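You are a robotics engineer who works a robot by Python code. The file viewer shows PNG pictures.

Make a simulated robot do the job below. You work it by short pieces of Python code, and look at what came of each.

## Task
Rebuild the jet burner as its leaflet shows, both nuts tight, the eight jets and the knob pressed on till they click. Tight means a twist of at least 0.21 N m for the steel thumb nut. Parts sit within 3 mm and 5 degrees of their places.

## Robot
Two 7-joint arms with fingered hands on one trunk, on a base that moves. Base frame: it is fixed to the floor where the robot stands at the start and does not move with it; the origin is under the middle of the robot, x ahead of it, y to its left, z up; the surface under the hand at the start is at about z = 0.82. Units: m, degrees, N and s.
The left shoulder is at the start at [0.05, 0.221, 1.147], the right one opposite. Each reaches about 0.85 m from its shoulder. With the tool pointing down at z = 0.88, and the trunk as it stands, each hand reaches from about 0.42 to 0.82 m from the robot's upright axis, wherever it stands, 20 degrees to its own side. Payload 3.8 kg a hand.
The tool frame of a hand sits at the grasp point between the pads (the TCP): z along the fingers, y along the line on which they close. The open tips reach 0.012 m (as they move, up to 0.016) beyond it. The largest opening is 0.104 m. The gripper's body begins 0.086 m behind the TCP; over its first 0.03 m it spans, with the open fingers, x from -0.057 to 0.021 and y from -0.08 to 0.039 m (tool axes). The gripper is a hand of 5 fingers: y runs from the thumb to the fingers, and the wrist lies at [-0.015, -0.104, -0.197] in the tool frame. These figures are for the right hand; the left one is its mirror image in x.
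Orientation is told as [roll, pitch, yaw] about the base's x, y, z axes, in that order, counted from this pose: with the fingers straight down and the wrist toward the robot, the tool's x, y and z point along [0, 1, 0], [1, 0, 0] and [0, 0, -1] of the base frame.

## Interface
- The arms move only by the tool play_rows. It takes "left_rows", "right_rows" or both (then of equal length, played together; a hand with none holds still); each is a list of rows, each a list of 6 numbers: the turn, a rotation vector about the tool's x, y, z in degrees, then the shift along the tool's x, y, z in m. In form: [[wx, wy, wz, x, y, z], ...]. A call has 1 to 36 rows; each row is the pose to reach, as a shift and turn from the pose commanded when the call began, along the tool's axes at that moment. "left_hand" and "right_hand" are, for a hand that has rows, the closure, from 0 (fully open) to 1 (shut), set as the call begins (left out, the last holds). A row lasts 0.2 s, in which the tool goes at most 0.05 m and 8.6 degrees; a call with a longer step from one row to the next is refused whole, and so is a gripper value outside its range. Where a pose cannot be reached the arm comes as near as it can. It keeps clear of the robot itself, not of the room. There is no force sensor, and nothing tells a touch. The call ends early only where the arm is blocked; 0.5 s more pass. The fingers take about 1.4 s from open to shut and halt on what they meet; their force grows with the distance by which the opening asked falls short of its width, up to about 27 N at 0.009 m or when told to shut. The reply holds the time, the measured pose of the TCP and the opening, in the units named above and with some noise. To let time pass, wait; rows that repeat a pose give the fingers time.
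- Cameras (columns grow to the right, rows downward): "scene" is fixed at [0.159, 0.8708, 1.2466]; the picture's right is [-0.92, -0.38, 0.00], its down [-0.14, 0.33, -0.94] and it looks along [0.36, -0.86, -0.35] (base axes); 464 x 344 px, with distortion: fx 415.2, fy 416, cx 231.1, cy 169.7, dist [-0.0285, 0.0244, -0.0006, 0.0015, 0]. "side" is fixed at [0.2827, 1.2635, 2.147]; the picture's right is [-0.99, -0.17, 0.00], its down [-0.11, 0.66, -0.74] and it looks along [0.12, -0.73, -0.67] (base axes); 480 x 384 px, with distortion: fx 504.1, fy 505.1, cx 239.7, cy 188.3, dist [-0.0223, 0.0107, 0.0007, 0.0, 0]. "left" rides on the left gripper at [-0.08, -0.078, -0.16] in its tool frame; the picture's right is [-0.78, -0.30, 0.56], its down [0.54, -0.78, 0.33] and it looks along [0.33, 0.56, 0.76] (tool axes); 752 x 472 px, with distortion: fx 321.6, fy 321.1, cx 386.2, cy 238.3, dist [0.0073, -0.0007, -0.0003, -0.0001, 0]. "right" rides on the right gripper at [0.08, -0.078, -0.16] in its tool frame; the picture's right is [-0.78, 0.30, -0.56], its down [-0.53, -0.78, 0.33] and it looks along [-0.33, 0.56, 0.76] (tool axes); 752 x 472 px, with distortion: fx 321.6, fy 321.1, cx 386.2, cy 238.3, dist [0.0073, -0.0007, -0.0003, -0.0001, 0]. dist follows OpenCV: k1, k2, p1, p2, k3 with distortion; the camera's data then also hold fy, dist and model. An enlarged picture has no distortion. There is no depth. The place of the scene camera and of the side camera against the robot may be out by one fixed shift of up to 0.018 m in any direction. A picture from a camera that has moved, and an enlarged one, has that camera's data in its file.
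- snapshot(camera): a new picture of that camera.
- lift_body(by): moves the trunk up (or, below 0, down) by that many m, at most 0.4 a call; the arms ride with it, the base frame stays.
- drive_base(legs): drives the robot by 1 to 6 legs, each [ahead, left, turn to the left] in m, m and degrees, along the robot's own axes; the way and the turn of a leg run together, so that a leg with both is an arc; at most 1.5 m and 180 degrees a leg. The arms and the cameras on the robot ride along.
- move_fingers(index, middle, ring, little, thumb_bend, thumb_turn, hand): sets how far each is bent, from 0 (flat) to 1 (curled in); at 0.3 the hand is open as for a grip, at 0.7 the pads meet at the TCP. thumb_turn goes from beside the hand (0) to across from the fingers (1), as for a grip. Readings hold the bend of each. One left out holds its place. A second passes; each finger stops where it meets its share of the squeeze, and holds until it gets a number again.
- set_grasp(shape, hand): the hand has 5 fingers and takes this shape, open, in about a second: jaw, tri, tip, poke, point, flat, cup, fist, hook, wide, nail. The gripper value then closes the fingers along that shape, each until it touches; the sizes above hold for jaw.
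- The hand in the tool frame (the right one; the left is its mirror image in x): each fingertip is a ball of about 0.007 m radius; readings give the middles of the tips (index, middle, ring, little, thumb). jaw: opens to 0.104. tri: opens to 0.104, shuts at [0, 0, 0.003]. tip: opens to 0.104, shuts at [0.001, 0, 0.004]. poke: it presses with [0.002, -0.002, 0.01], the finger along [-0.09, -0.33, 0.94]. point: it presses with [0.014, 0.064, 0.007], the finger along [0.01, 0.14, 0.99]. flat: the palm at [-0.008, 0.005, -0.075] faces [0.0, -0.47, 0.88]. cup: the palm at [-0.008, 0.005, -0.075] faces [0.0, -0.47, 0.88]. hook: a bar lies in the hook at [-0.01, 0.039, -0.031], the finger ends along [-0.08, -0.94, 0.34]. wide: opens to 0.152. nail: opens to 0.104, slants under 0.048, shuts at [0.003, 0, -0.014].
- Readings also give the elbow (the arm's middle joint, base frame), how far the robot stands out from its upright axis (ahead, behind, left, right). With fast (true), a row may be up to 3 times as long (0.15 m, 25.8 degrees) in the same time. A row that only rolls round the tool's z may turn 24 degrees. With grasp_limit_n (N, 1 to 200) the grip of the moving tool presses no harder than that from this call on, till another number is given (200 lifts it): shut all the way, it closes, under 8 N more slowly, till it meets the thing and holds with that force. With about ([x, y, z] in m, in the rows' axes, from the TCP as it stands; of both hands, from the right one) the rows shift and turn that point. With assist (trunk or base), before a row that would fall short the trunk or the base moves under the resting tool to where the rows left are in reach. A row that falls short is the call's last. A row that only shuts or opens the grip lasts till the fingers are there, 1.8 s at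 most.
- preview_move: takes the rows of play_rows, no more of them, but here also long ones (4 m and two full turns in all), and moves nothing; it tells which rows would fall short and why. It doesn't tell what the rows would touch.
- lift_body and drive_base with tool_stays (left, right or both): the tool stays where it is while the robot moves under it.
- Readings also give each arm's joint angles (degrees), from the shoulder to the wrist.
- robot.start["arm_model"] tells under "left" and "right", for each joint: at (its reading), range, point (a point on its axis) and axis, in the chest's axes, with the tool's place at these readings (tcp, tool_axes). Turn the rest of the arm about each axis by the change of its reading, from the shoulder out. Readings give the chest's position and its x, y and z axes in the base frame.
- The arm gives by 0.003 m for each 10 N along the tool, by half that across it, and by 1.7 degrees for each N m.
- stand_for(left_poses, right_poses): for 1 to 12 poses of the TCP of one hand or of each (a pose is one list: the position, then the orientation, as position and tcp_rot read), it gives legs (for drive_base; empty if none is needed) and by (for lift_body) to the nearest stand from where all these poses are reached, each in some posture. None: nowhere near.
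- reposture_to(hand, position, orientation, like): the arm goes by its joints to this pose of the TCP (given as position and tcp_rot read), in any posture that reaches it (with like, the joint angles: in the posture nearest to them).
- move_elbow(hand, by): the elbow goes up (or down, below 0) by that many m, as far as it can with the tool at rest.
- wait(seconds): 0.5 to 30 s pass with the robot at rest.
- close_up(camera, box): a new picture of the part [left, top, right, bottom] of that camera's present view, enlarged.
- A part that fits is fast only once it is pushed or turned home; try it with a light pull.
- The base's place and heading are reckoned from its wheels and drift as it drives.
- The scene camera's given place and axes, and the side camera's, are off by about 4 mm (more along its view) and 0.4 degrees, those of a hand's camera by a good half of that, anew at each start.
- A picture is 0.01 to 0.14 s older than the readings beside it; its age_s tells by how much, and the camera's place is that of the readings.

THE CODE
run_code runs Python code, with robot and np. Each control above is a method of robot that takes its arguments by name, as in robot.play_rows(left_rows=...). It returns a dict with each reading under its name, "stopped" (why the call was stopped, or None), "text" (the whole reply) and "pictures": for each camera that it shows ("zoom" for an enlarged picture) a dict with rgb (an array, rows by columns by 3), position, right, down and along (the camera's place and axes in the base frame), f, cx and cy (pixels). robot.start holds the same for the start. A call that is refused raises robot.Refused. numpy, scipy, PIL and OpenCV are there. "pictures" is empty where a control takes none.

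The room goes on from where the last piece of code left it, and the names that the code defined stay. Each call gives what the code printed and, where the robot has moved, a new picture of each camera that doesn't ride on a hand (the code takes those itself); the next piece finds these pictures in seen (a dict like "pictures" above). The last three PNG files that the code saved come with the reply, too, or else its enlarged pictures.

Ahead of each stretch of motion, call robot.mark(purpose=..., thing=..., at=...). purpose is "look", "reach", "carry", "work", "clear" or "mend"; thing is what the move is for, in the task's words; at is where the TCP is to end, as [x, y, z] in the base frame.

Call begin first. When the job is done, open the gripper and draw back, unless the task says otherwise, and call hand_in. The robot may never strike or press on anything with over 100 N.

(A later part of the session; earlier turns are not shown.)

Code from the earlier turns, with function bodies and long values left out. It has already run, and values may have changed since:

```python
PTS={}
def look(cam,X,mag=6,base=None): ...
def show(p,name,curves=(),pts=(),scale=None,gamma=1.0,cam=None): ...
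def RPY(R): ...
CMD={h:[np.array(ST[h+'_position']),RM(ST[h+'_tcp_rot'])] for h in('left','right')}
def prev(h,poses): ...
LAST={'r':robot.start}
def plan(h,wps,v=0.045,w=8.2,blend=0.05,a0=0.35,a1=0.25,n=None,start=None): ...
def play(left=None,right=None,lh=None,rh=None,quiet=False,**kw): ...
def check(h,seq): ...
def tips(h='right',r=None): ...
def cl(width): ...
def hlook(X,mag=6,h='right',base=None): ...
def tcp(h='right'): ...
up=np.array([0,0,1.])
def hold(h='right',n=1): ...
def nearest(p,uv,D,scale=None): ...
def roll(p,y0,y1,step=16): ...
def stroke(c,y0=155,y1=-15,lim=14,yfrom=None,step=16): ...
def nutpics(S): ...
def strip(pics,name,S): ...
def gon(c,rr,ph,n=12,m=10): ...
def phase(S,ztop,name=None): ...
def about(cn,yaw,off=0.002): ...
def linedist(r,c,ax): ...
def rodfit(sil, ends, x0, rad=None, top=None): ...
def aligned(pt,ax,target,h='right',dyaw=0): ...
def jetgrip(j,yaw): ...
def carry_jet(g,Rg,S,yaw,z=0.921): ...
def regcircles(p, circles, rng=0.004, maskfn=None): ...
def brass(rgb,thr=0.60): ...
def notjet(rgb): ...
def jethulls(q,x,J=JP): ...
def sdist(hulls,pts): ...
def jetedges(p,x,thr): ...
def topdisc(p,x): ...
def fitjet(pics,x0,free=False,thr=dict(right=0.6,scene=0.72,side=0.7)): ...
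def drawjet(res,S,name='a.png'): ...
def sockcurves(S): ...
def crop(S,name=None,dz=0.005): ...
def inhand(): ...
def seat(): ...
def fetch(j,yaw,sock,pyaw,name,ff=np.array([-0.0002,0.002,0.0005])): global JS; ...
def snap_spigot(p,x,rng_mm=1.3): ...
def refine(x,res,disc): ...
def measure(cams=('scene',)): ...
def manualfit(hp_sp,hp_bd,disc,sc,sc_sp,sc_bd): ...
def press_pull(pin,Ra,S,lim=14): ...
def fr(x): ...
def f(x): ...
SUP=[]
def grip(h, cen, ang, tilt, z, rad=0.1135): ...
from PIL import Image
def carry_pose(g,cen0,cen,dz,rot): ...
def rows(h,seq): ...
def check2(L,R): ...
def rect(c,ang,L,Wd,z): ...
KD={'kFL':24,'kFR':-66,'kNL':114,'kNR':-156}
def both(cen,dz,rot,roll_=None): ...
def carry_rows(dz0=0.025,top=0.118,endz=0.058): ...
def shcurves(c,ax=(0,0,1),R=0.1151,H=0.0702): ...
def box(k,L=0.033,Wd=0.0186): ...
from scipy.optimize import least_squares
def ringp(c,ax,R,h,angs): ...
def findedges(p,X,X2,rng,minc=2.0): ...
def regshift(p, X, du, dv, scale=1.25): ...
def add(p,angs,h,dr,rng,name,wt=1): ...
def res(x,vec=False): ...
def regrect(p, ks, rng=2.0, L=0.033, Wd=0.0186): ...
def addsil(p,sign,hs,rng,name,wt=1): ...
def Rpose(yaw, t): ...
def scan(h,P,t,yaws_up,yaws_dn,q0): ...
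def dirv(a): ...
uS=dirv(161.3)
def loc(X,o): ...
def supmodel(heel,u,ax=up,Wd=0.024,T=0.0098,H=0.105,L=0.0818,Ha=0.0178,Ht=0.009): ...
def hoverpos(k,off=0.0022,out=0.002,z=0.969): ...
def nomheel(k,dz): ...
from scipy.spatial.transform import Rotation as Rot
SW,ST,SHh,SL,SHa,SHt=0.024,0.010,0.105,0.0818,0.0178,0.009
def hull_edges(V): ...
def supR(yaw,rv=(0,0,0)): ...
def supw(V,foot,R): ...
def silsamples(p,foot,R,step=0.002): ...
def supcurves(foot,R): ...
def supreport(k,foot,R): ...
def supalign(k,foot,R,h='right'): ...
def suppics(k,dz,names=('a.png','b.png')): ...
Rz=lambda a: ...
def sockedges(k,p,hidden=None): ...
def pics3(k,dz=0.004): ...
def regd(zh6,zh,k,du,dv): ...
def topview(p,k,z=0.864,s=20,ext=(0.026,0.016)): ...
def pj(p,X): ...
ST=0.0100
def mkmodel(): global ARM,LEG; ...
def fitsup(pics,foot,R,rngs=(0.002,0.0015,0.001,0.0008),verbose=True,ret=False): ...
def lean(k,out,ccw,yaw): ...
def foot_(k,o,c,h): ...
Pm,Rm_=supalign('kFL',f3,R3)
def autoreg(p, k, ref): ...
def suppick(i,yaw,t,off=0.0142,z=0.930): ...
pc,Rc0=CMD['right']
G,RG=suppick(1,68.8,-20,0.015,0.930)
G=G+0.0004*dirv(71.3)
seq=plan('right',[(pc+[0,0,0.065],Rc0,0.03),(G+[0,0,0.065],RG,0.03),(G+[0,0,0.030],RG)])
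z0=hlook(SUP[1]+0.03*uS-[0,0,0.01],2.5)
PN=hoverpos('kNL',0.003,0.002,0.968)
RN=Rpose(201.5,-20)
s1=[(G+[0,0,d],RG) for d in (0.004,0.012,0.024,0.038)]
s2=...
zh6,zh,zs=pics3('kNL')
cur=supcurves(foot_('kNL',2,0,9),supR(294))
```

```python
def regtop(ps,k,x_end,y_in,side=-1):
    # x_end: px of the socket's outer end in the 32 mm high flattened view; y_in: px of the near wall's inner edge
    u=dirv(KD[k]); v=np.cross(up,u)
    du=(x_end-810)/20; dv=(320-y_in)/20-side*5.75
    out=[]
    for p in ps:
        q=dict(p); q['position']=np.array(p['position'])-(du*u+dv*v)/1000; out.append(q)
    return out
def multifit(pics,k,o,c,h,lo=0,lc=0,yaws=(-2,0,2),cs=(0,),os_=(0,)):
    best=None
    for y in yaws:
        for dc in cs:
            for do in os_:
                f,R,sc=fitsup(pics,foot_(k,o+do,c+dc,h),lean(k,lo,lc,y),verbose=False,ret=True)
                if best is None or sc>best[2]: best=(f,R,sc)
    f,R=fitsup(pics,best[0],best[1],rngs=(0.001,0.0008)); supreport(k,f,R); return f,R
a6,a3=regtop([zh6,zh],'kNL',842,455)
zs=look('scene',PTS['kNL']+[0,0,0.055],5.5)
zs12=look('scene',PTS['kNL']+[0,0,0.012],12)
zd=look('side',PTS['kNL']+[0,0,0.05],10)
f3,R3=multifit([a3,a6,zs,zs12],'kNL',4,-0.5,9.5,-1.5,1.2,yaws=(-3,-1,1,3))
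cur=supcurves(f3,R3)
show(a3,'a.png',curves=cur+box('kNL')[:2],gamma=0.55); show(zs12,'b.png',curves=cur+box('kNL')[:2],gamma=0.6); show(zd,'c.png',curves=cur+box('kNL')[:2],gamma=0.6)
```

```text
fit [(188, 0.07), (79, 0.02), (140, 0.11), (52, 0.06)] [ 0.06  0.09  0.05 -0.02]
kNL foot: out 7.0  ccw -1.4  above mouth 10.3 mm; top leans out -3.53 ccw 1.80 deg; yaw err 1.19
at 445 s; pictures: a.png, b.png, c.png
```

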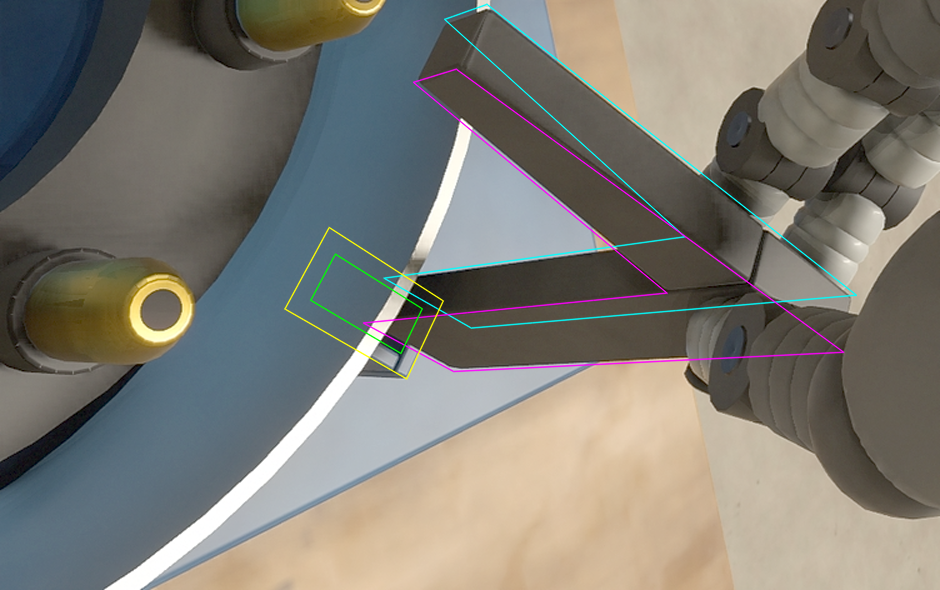

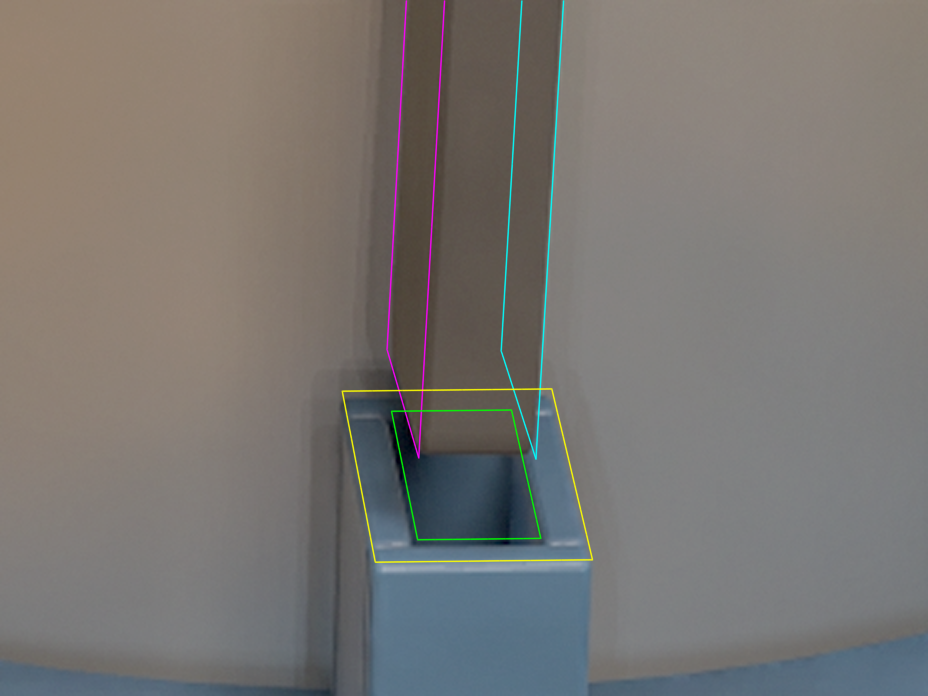

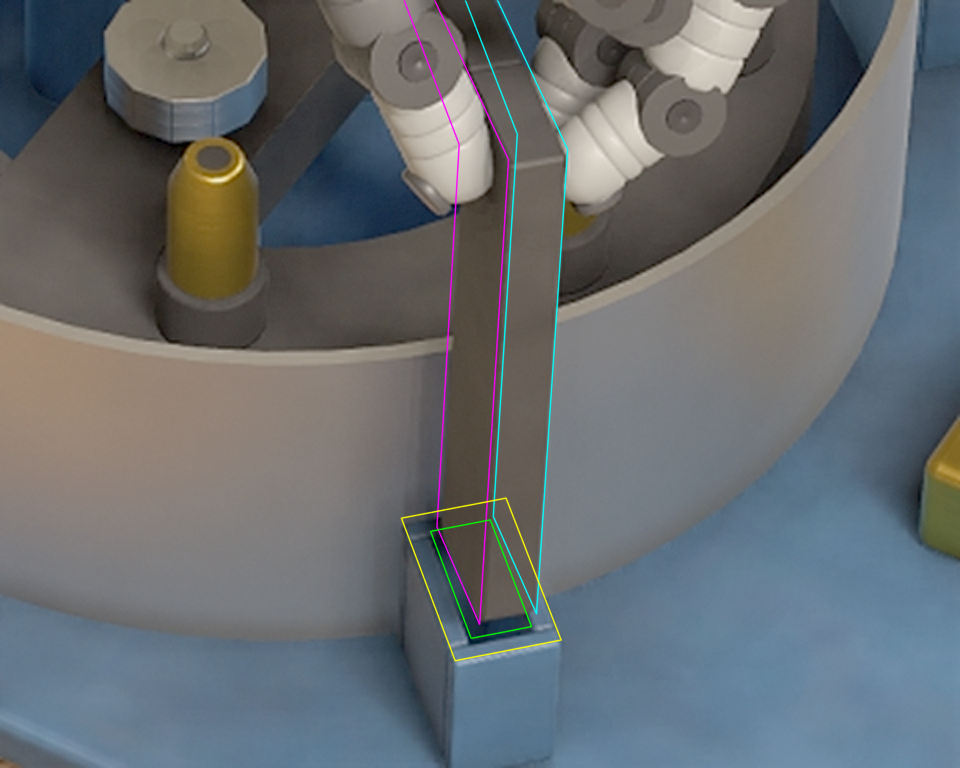

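```python
def slerpR(A,B,t):
    a=Rot.from_matrix(A); return (a*Rot.from_rotvec(t*(a.inv()*Rot.from_matrix(B)).as_rotvec())).as_matrix()
def approach(k,f,R,hs):
    Pm,Rm_=supalign(k,f,R); pc,Rc0=CMD['right']; h0=f[2]-PTS[k][2]
    seq=[((pc+Pm+[0,0,h0-0.001])/2,slerpR(Rc0,Rm_,0.5))]+[(Pm+[0,0,h],Rm_) for h in hs]
    return Pm,Rm_,seq
Pm,Rm_,seq=approach('kNL',f3,R3,(0.0065,0.004,0.002))
print(Pm,RPY(Rm_)); check('right',seq+[(Pm+[0,0,-0.033],Rm_)])
play(right=seq)
zh6,zh,zs=pics3('kNL')
zs12=look('scene',PTS['kNL']+[0,0,0.012],12)
show(zs12,'b.png',curves=box('kNL')[:2],gamma=0.6)
Image.fromarray(topview(zh6,'kNL',ext=(0.024,0.016))).save('c.png')
```

```text
[0.3987 0.1369 0.958 ] [ -16.3896   -1.6462 -159.68  ]
t=445.6 right [0.3975 0.1391 0.9622] [-16.6, -1.8, -159.5] dev mm [-1.2  2.2  2.2] deg [0.14 0.22 0.17] w 0.0025
at 446 s; pictures: scene, side, b.png, c.png
```

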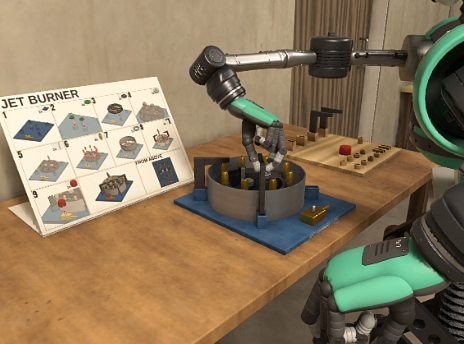

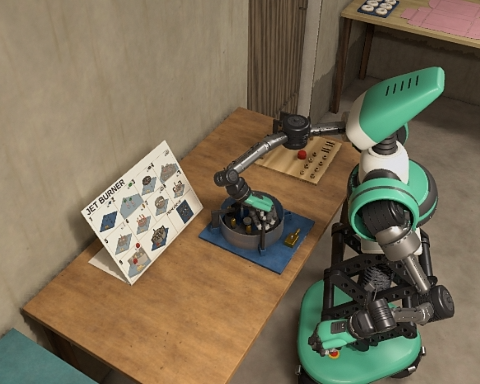

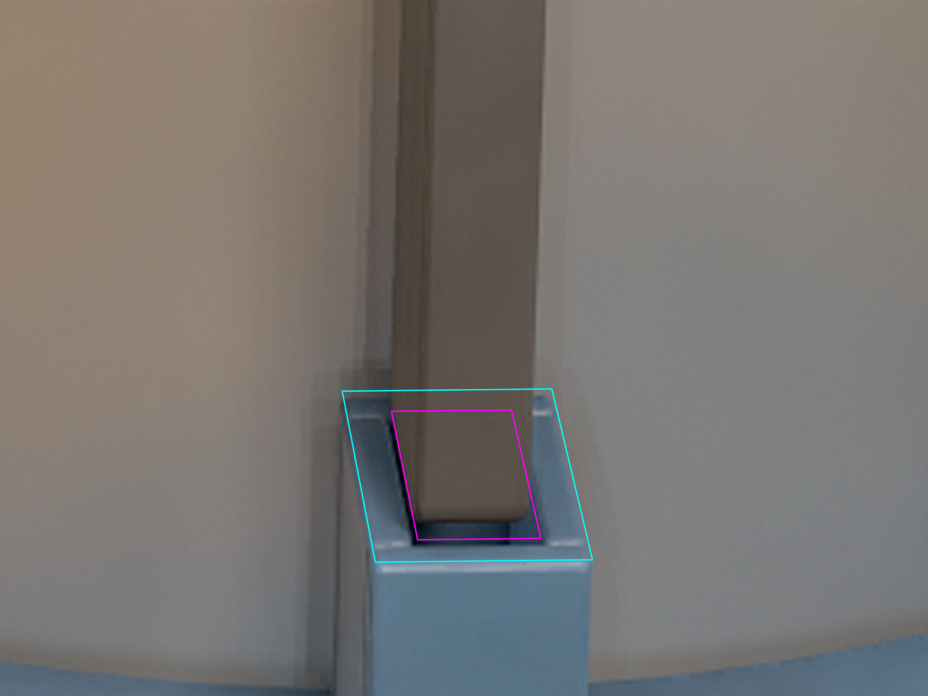

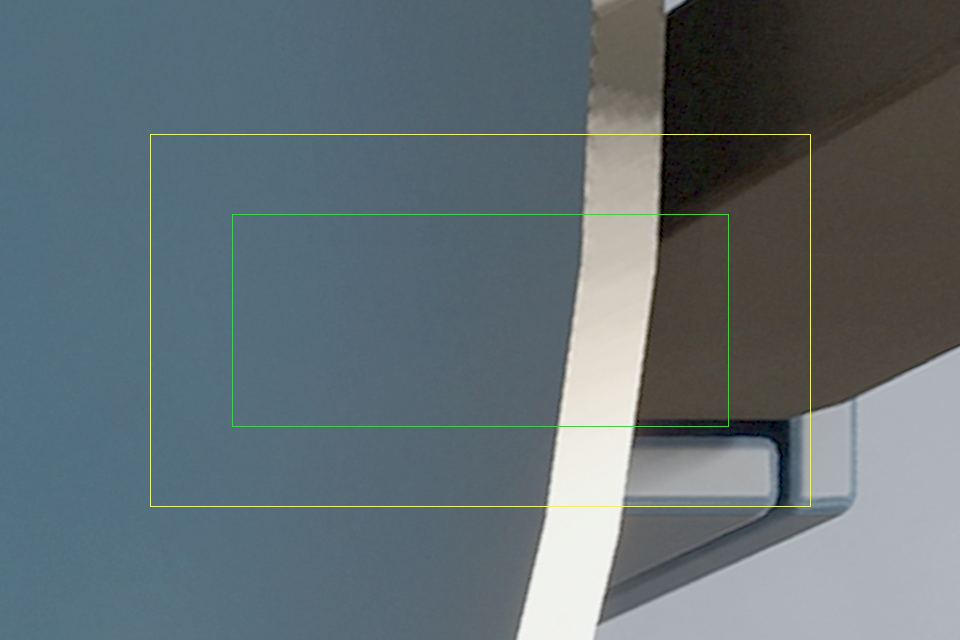

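```python
a6,a3=regtop([zh6,zh],'kNL',857,436)
zs=look('scene',PTS['kNL']+[0,0,0.055],5.5)
zs12r=regshift(zs12,PTS['kNL'],-1,4,2); d_=np.array(zs12r['position'])-np.array(zs12['position']); zsr=dict(zs); zsr['position']=np.array(zs['position'])+d_
f3,R3=multifit([a3,a6,zsr,zs12r],'kNL',1,-0.7,2,0,0,yaws=(-1,0,1))
cur=supcurves(f3,R3)
show(a3,'a.png',curves=cur+box('kNL')[:2],gamma=0.55); show(zs12r,'b.png',curves=cur+box('kNL')[:2],gamma=0.6)
```

```text
fit [(169, 0.07), (84, 0.05), (158, 0.13), (65, 0.07)] [ 0.01  0.02  0.03 -0.  ]
kNL foot: out 1.6  ccw -0.7  above mouth 1.8 mm; top leans out -0.53 ccw -0.15 deg; yaw err 0.15
at 446 s; pictures: a.png, b.png
```

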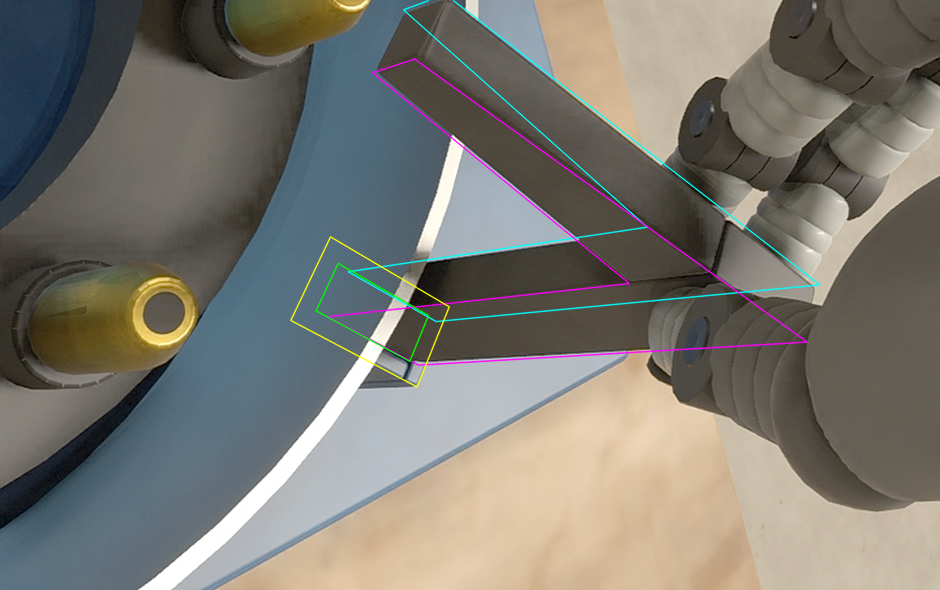

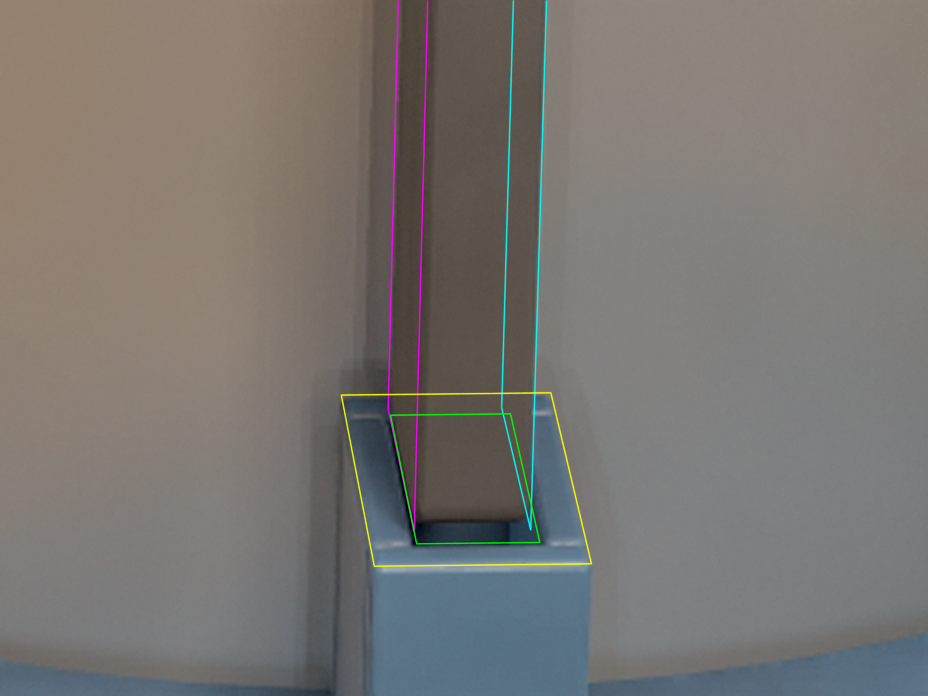

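```python
Pm,Rm_=supalign('kNL',f3,R3)
play(right=[(Pm+[0,0,0.0012],Rm_)])
zh6,zh,zs=pics3('kNL')
zs12=look('scene',PTS['kNL']+[0,0,0.012],12)
zs12r=regshift(zs12,PTS['kNL'],-1,4,2)
show(zs12r,'b.png',curves=box('kNL')[:2],gamma=0.6)
Image.fromarray(topview(zh6,'kNL',ext=(0.024,0.016))).save('c.png')
```

```text
t=446.1 right [0.3983 0.1382 0.9616] [-16.0, -1.8, -159.7] dev mm [0.2 2.3 2.2] deg [0.01 0.36 0.14] w 0.0025
at 446 s; pictures: scene, side, b.png, c.png
```

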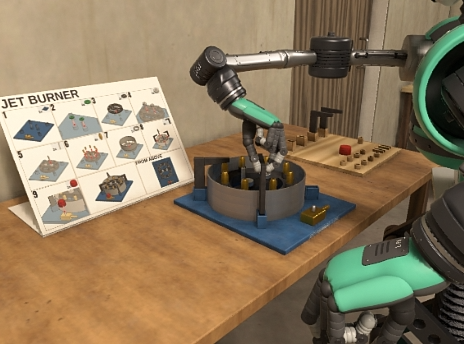

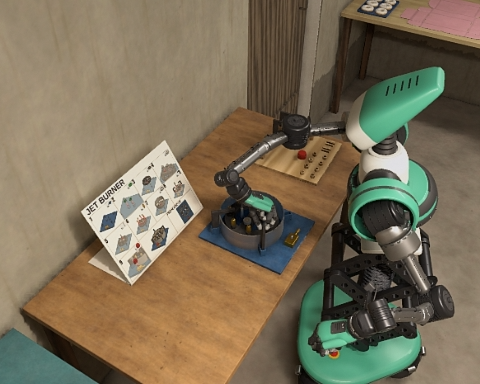

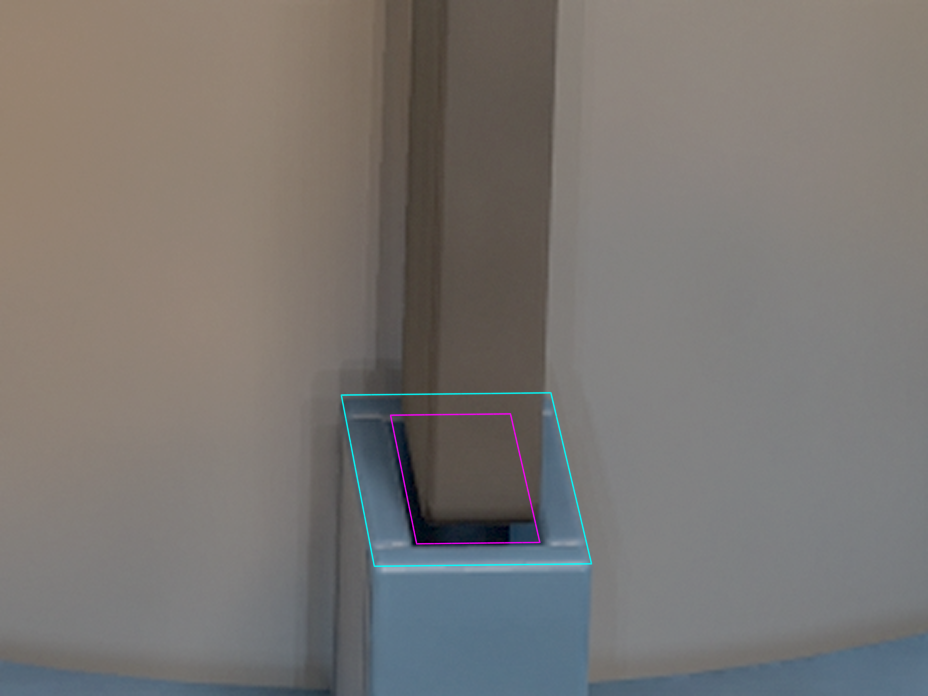

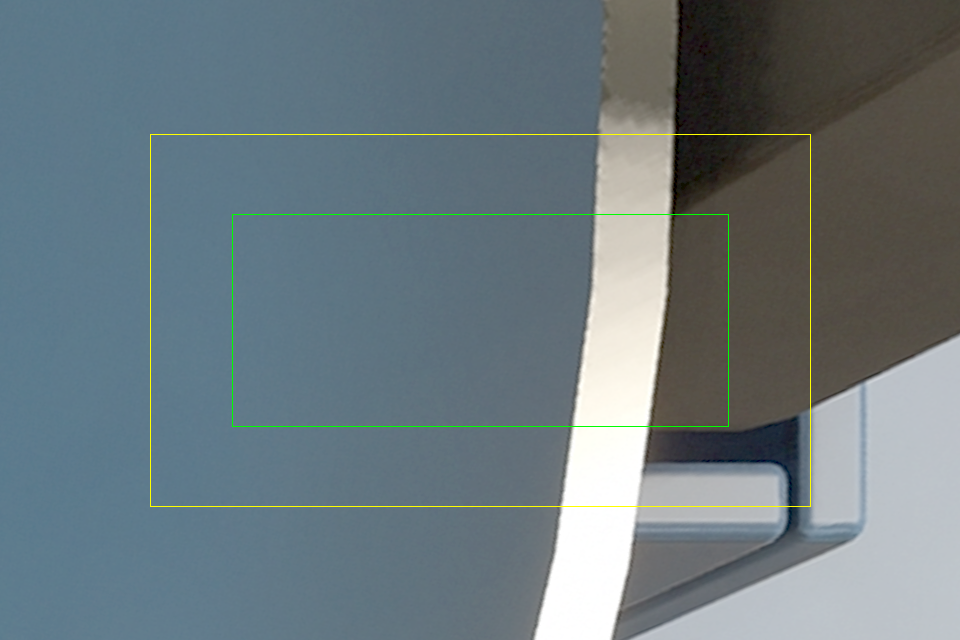

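```python
def insert(k,Pm,Rm_):
    z0=tcp('right')[2]; c0_=CMD['right'][0][2]
    play(right=[(Pm+[0,0,d],Rm_) for d in (-0.0005,-0.0025,-0.0045,-0.007)])
    short=(c0_-CMD['right'][0][2])-(z0-tcp('right')[2]); print('short by',round(short*1000,1))
    if short<0.0025:
        play(right=[(Pm+[0,0,d],Rm_) for d in (-0.012,-0.019,-0.025,-0.0295,-0.032)])
    return short
Pm=Pm-0.00015*dirv(204)
insert('kNL',Pm,Rm_)
cur=supcurves(foot_('kNL',0,0,-30),supR(294))
zs=look('scene',PTS['kNL']+[0,0,0.035],5.5); show(zs,'b.png',curves=cur,gamma=0.6)
zd=look('side',PTS['kNL']+[0,0,0.04],10); show(zd,'c.png',curves=cur,gamma=0.6)
```

```text
t=447.2 right [0.3972 0.1363 0.9525] [-16.0, -1.8, -159.6] dev mm [-1.   0.4  1.3] deg [0.01 0.36 0.24] w 0.0022
short by -0.9
t=448.8 right [0.3968 0.1366 0.9303] [-16.1, -1.8, -159.7] dev mm [-1.4  0.7  4.1] deg [0.1  0.4  0.14] w 0.0024
at 449 s; pictures: scene, side, b.png, c.png
```

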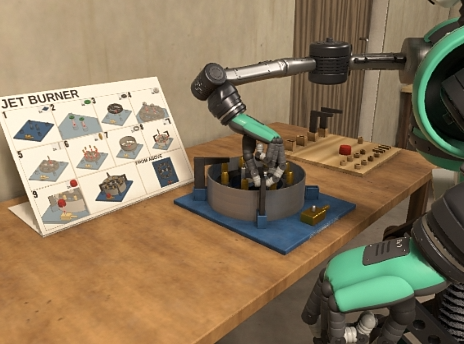

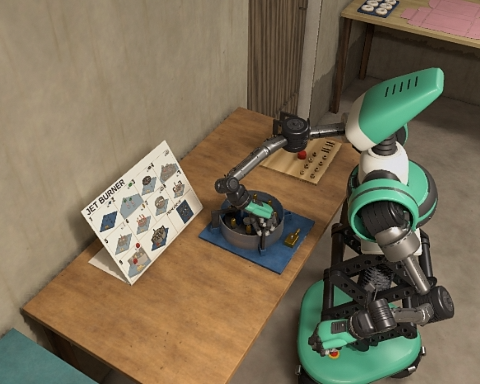

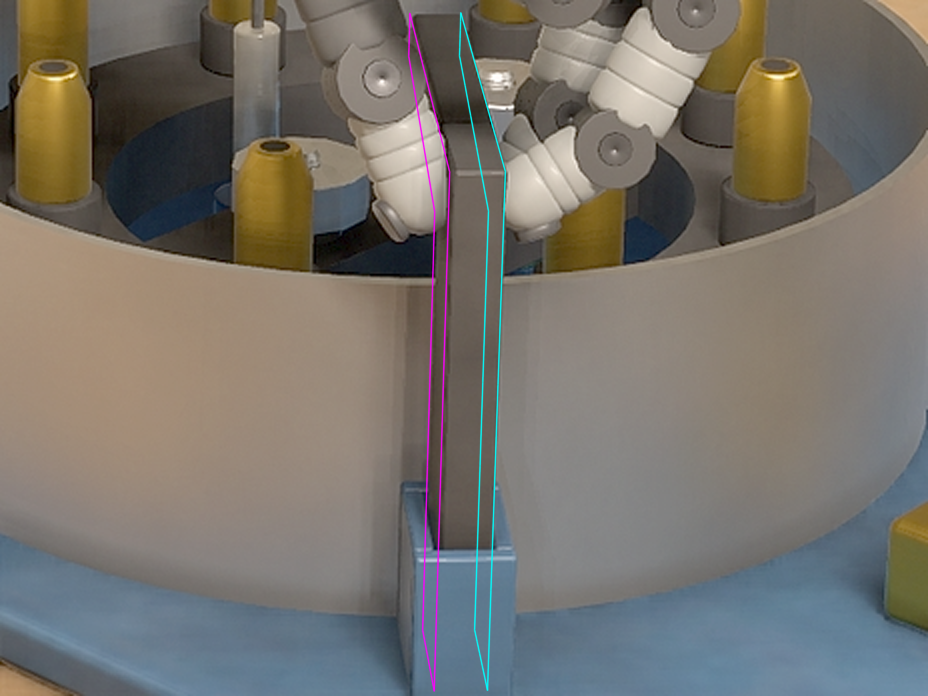

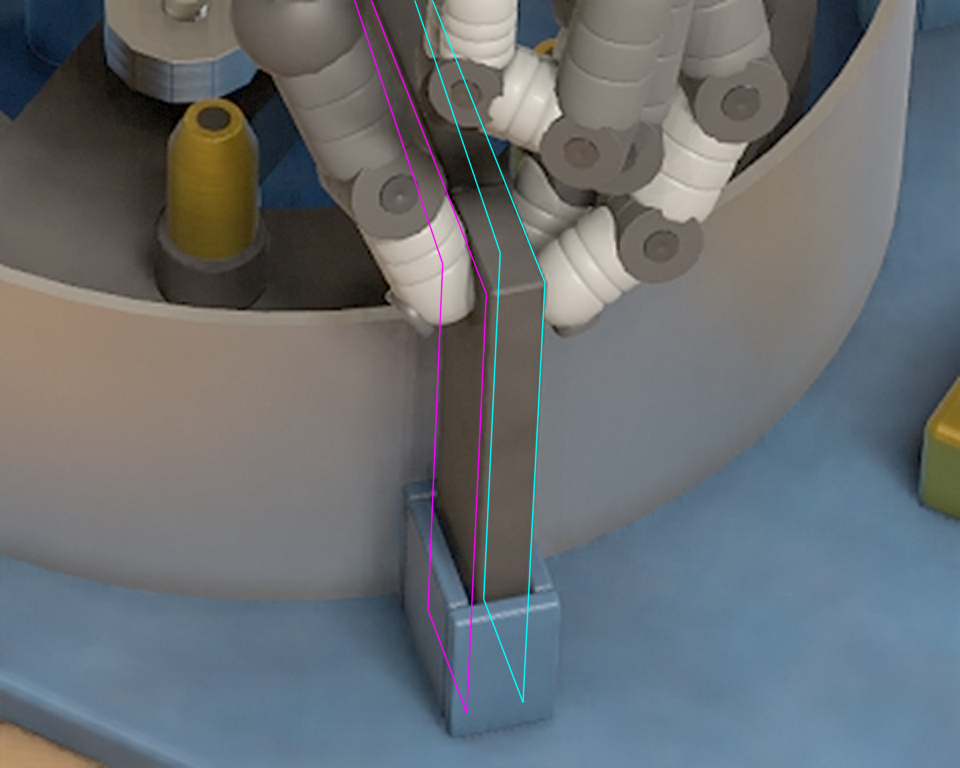

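```python
pc,Rc0=CMD['right']
G,RG=suppick(2,69.5,5,0.014,0.930); G=G+0.0004*dirv(71.3)
PFR=hoverpos('kFR',0.002,0.002,0.968); RFR=Rpose(22.0,5)
print(prev('right',[(pc+[0,0,0.065],Rc0),(np.array([0.42,-0.2,1.0]),Rpose(130,-8)),(G+[0,0,0.05],RG),(G,RG),(G+[0,0,0.06],RG),(PFR+[0,0,0.03],RFR),(PFR-[0,0,0.04],RFR)])['text'].split('\n')[0])
seq=plan('right',[(pc+[0,0,0.07],Rc0,0.03),(np.array([0.42,-0.2,1.0]),Rpose(130,-8),0.1),(G+[0,0,0.065],RG,0.03),(G+[0,0,0.030],RG)])
check('right',seq)
robot.mark(purpose='clear',thing='second pan support',at=[float(x) for x in pc])
play(right=hold('right',1),rh=cl(0.030))
robot.mark(purpose='reach',thing='third pan support',at=[float(x) for x in G])
play(right=seq)
z0=hlook(SUP[2]+0.03*uS-[0,0,0.01],2.5); show(z0,'a.png',curves=supmodel(SUP[2],uS),pts=tips('right'),gamma=0.6)
```

```text
every row is in reach
t=450.2 right [0.3968 0.1367 0.9289] [-16.0, -1.8, -159.6] dev mm [-1.4  0.8  2.7] deg [0.01 0.36 0.24] w 0.0307
t=455.1 right [ 0.4267 -0.5107  0.9609] [5.1, -0.3, 69.4] dev mm [1.3 0.8 0.9] deg [ 0.32 -0.01 -0.1 ] w 0.0311
at 455 s; pictures: scene, side, a.png
```

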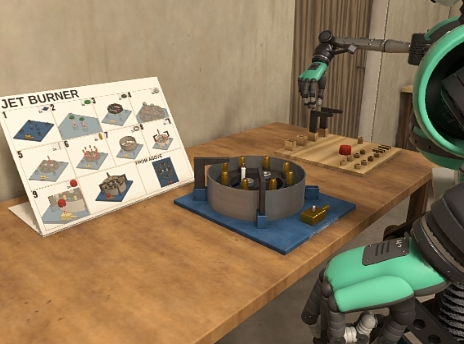

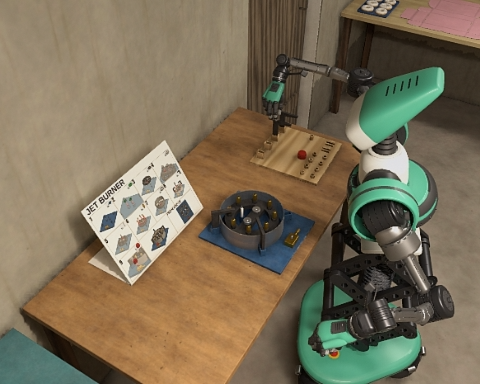

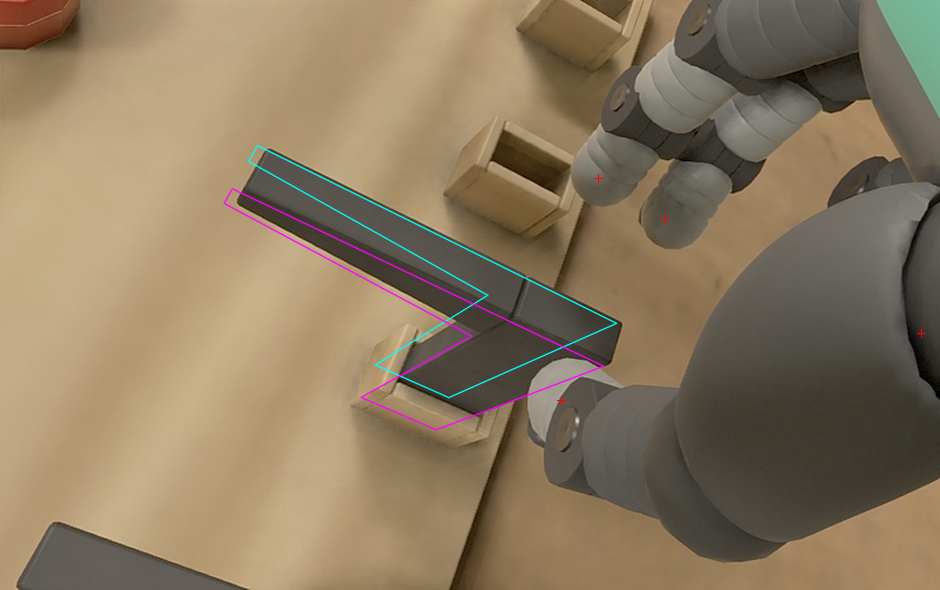

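```python
play(right=plan('right',[(G,RG)],v=0.016))
play(right=hold('right',1),rh=1.0,grasp_limit_n=18)
print(LAST['r']['right_fingertips'])
assert 0.001<LAST['r']['right_width']<0.010
PFR=hoverpos('kFR',0.002,0.001,0.967)
s1=[(G+[0,0,d],RG) for d in (0.004,0.012,0.024,0.038)]
s2=plan('right',[(G+[0,0,0.066],RG,0.02),(np.array([PFR[0],PFR[1],0.996]),RFR,0.02),(PFR,RFR)],start=s1[-1],a0=0.45,v=0.042,a1=0.18)
print(len(s1+s2)); check('right',s1+s2)
robot.mark(purpose='carry',thing='third pan support',at=[float(PFR[0]),float(PFR[1]),0.930])
play(right=s1+s2)
zh6,zh,zs=pics3('kFR')
cur=supcurves(foot_('kFR',1,0,8),supR(114))
show(zh,'a.png',curves=cur+box('kFR')[:2],gamma=0.55); show(zs,'b.png',curves=cur,gamma=0.6)
Image.fromarray(topview(zh6,'kFR',ext=(0.024,0.016))).save('c.png')
```

```text
t=456.3 right [ 0.4258 -0.5095  0.9307] [5.1, -0.3, 69.4] dev mm [0.4 2.  0.7] deg [ 0.32 -0.01 -0.1 ] w 0.0311
t=457.8 right [ 0.4259 -0.5094  0.9304] [5.1, -0.3, 69.4] dev mm [0.5 2.1 0.4] deg [ 0.32 -0.01 -0.1 ] w 0.0046
[[0.0086, 0.0063, 0.0041], [-0.0082, 0.0079, 0.0037], [-0.0254, -0.0074, -0.0566], [-0.0358, -0.0078, -0.0633], [-0.0002, -0.0139, 0.003]]
19
t=462.1 right [ 0.5036 -0.1015  0.9675] [4.8, 0.0, 22.0] dev mm [-0.8  1.6  0.5] deg [-0.19 -0.07  0.  ] w 0.0023
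at 462 s; pictures: scene, side, a.png, b.png, c.png
```

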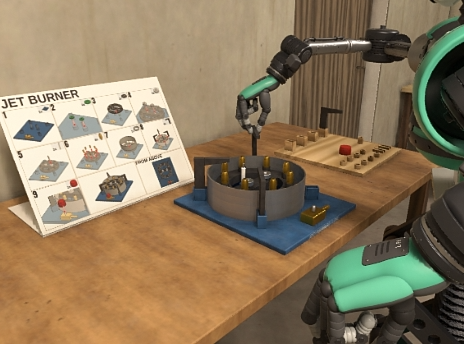

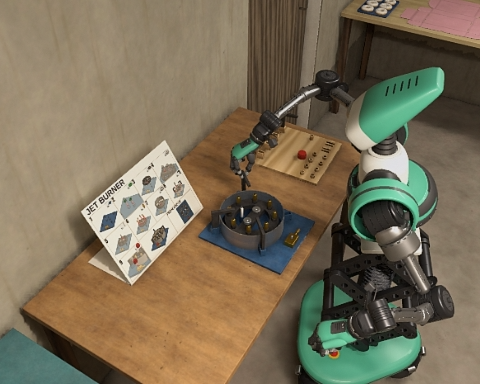

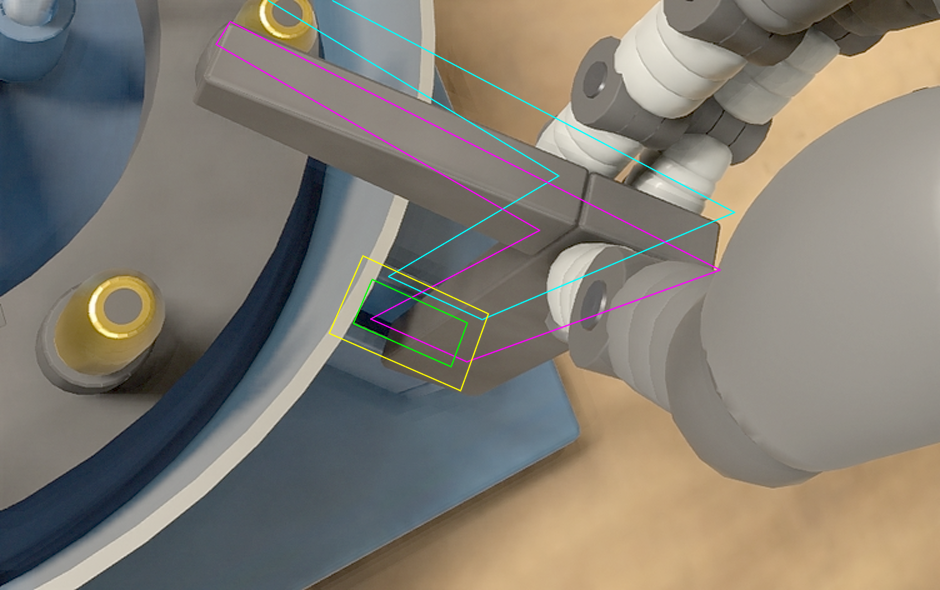

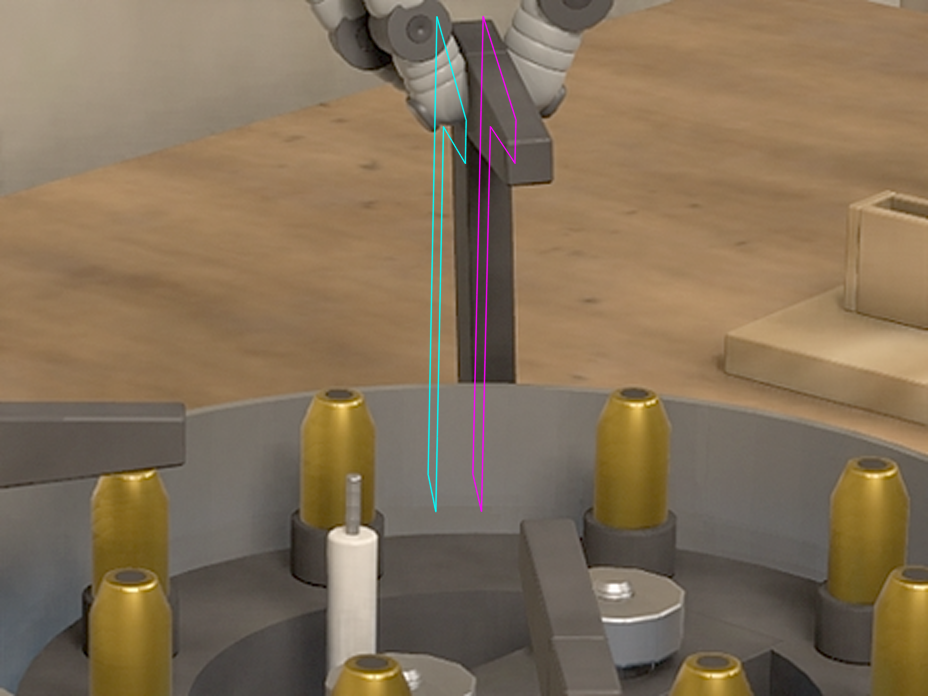

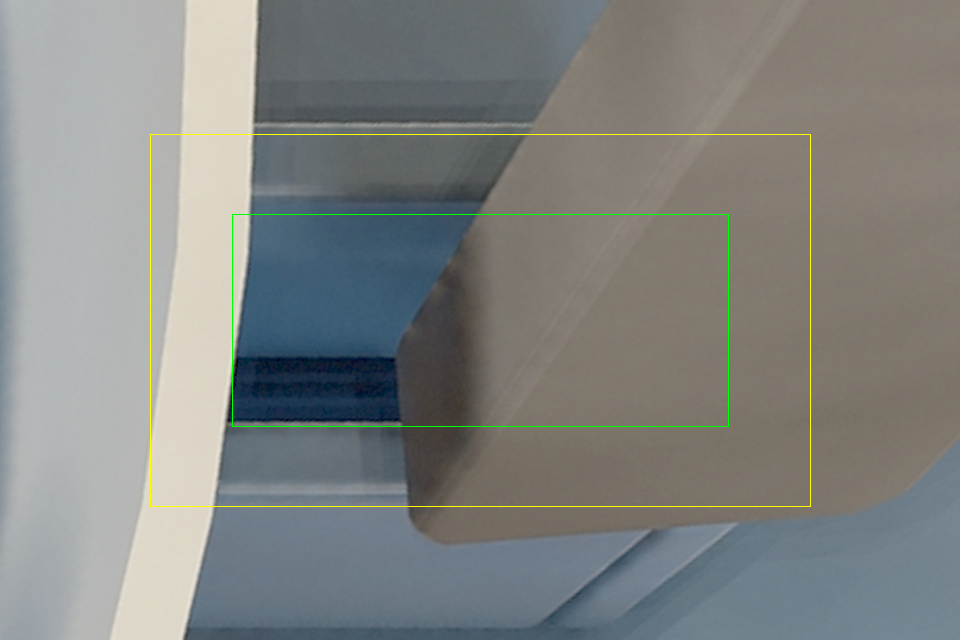

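```python
def initsup(k,marks):
    def mk(x): return foot_(k,*x[:3]),lean(k,*x[3:])
    def rs(x):
        f,R=mk(x); o=[]
        for p,sc,X,uv in marks:
            z=(f-np.array(p['position']))@np.array(p['along'])
            o+=list((pj(p,supw(np.array([X],float),f,R))[0]-np.array(uv)/sc)*z/p['f']*1000)
        return o
    r=least_squares(rs,[0,0,8,0,0,0.],loss='soft_l1',f_scale=0.5); print('init',r.x.round(1),np.abs(r.fun).max().round(1))
    return mk(r.x)
t_=ST/2-0.0003
a6,a3=regtop([zh6,zh],'kFR',786,421)
marks=[(a3,1.25,(SL,t_,0),(205,78)),(a3,1.25,(SL,t_,-SHt),(194,101)),(a3,1.25,(SW,t_,0),(578,226)),(a3,1.25,(SW,-t_,0),(590,172)),(a3,1.25,(0,-t_,0),(720,224)),(a3,1.25,(SW-0.002,t_,-SHh),(384,367)),
       (zs,2,(SL,-t_,0),(509,143)),(zs,2,(SL,t_,0),(552,141)),(zs,2,(SL,t_,-SHt),(553,182)),(zs,2,(0,t_,0),(497,20))]
f0,R0_=initsup('kFR',marks)
zd=look('side',PTS['kFR']+[0,0,0.07],10)
f3,R3=fitsup([a3,a6,zs],f0,R0_); supreport('kFR',f3,R3)
cur=supcurves(f3,R3)
show(a6,'a.png',curves=cur+box('kFR'),gamma=0.55); show(a3,'b.png',curves=cur,gamma=0.6); show(zd,'c.png',curves=cur,gamma=0.6)
```

```text
init [ 7.2 -8.   6.  -2.7  2.6  3.8] 1.2
fit [(168, 0.05), (107, 0.04), (135, 0.08)] [0.07 0.06 0.1 ]
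kFR foot: out 7.0  ccw -8.1  above mouth 6.6 mm; top leans out -2.76 ccw 2.71 deg; yaw err 4.13
at 462 s; pictures: a.png, b.png, c.png
```

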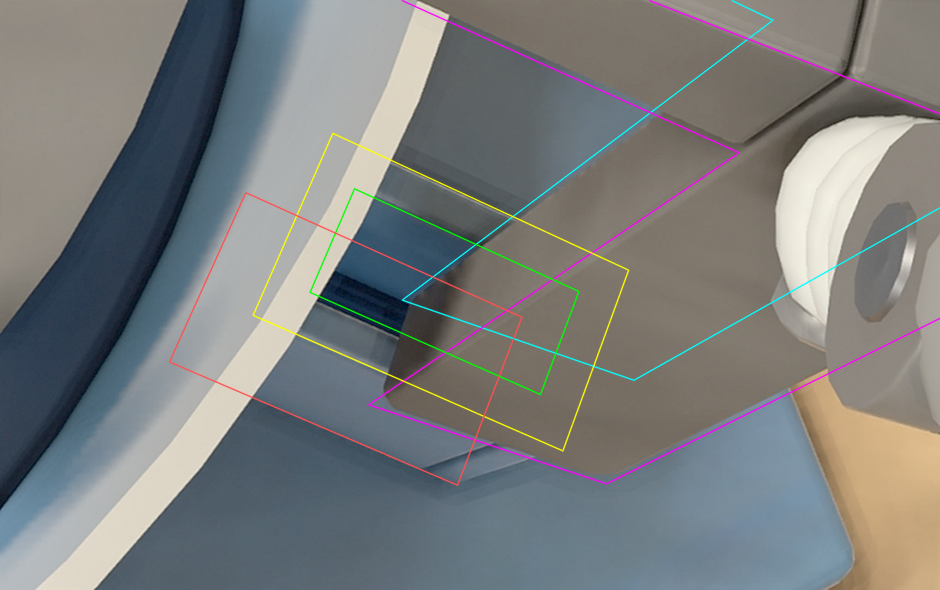

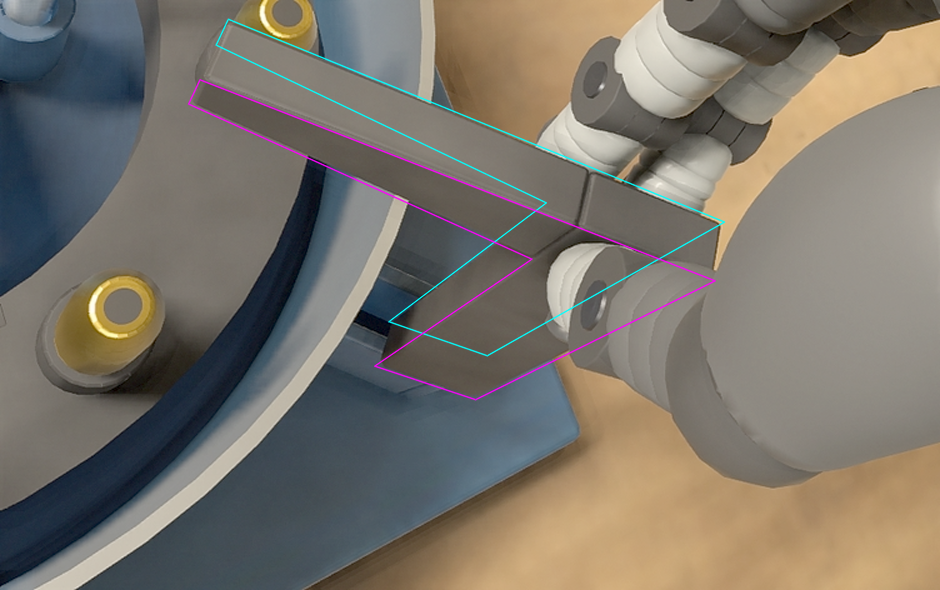

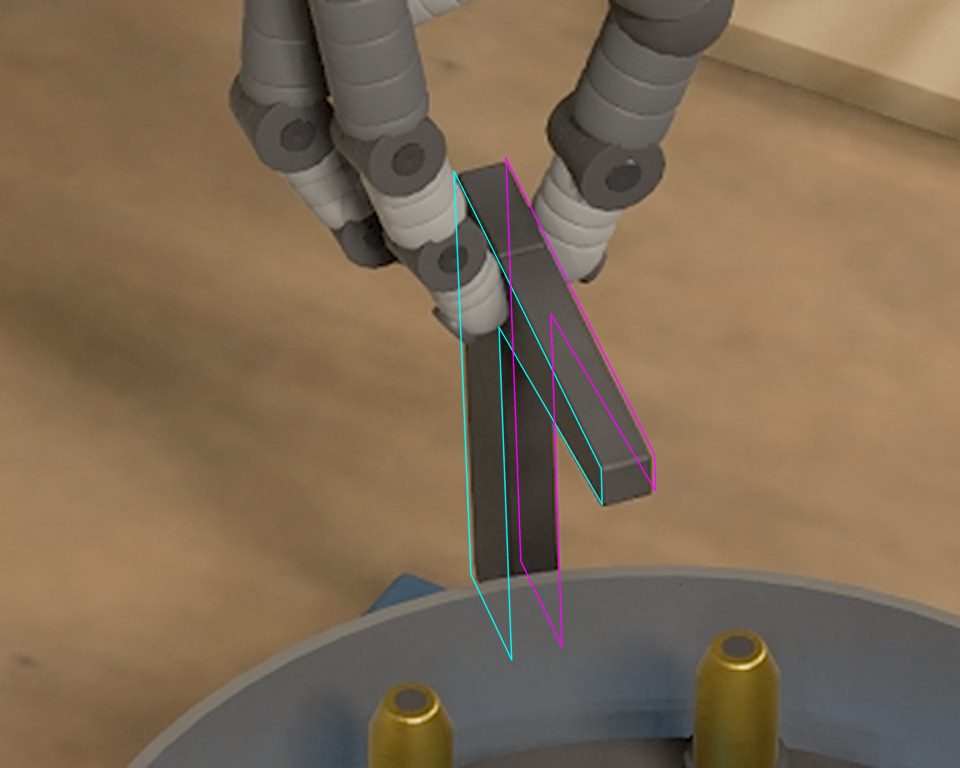

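```python
Pm,Rm_,seq=approach('kFR',f3,R3,(0.0055,0.0035,0.002))
print(Pm,RPY(Rm_)); check('right',seq+[(Pm+[0,0,-0.033],Rm_)])
play(right=seq)
zh6,zh,zs=pics3('kFR')
Image.fromarray(topview(zh6,'kFR',ext=(0.024,0.016))).save('c.png')
show(zs,'b.png',curves=supcurves(foot_('kFR',0,0,2),supR(114)),gamma=0.6)
```

```text
[ 0.507  -0.0997  0.961 ] [ 7.8545 -2.6141 17.8683]
t=463.3 right [ 0.5068 -0.0977  0.9636] [7.9, -2.4, 18.0] dev mm [-0.2  2.   0.6] deg [-0.02  0.22  0.13] w 0.0024
at 463 s; pictures: scene, side, c.png, b.png
```

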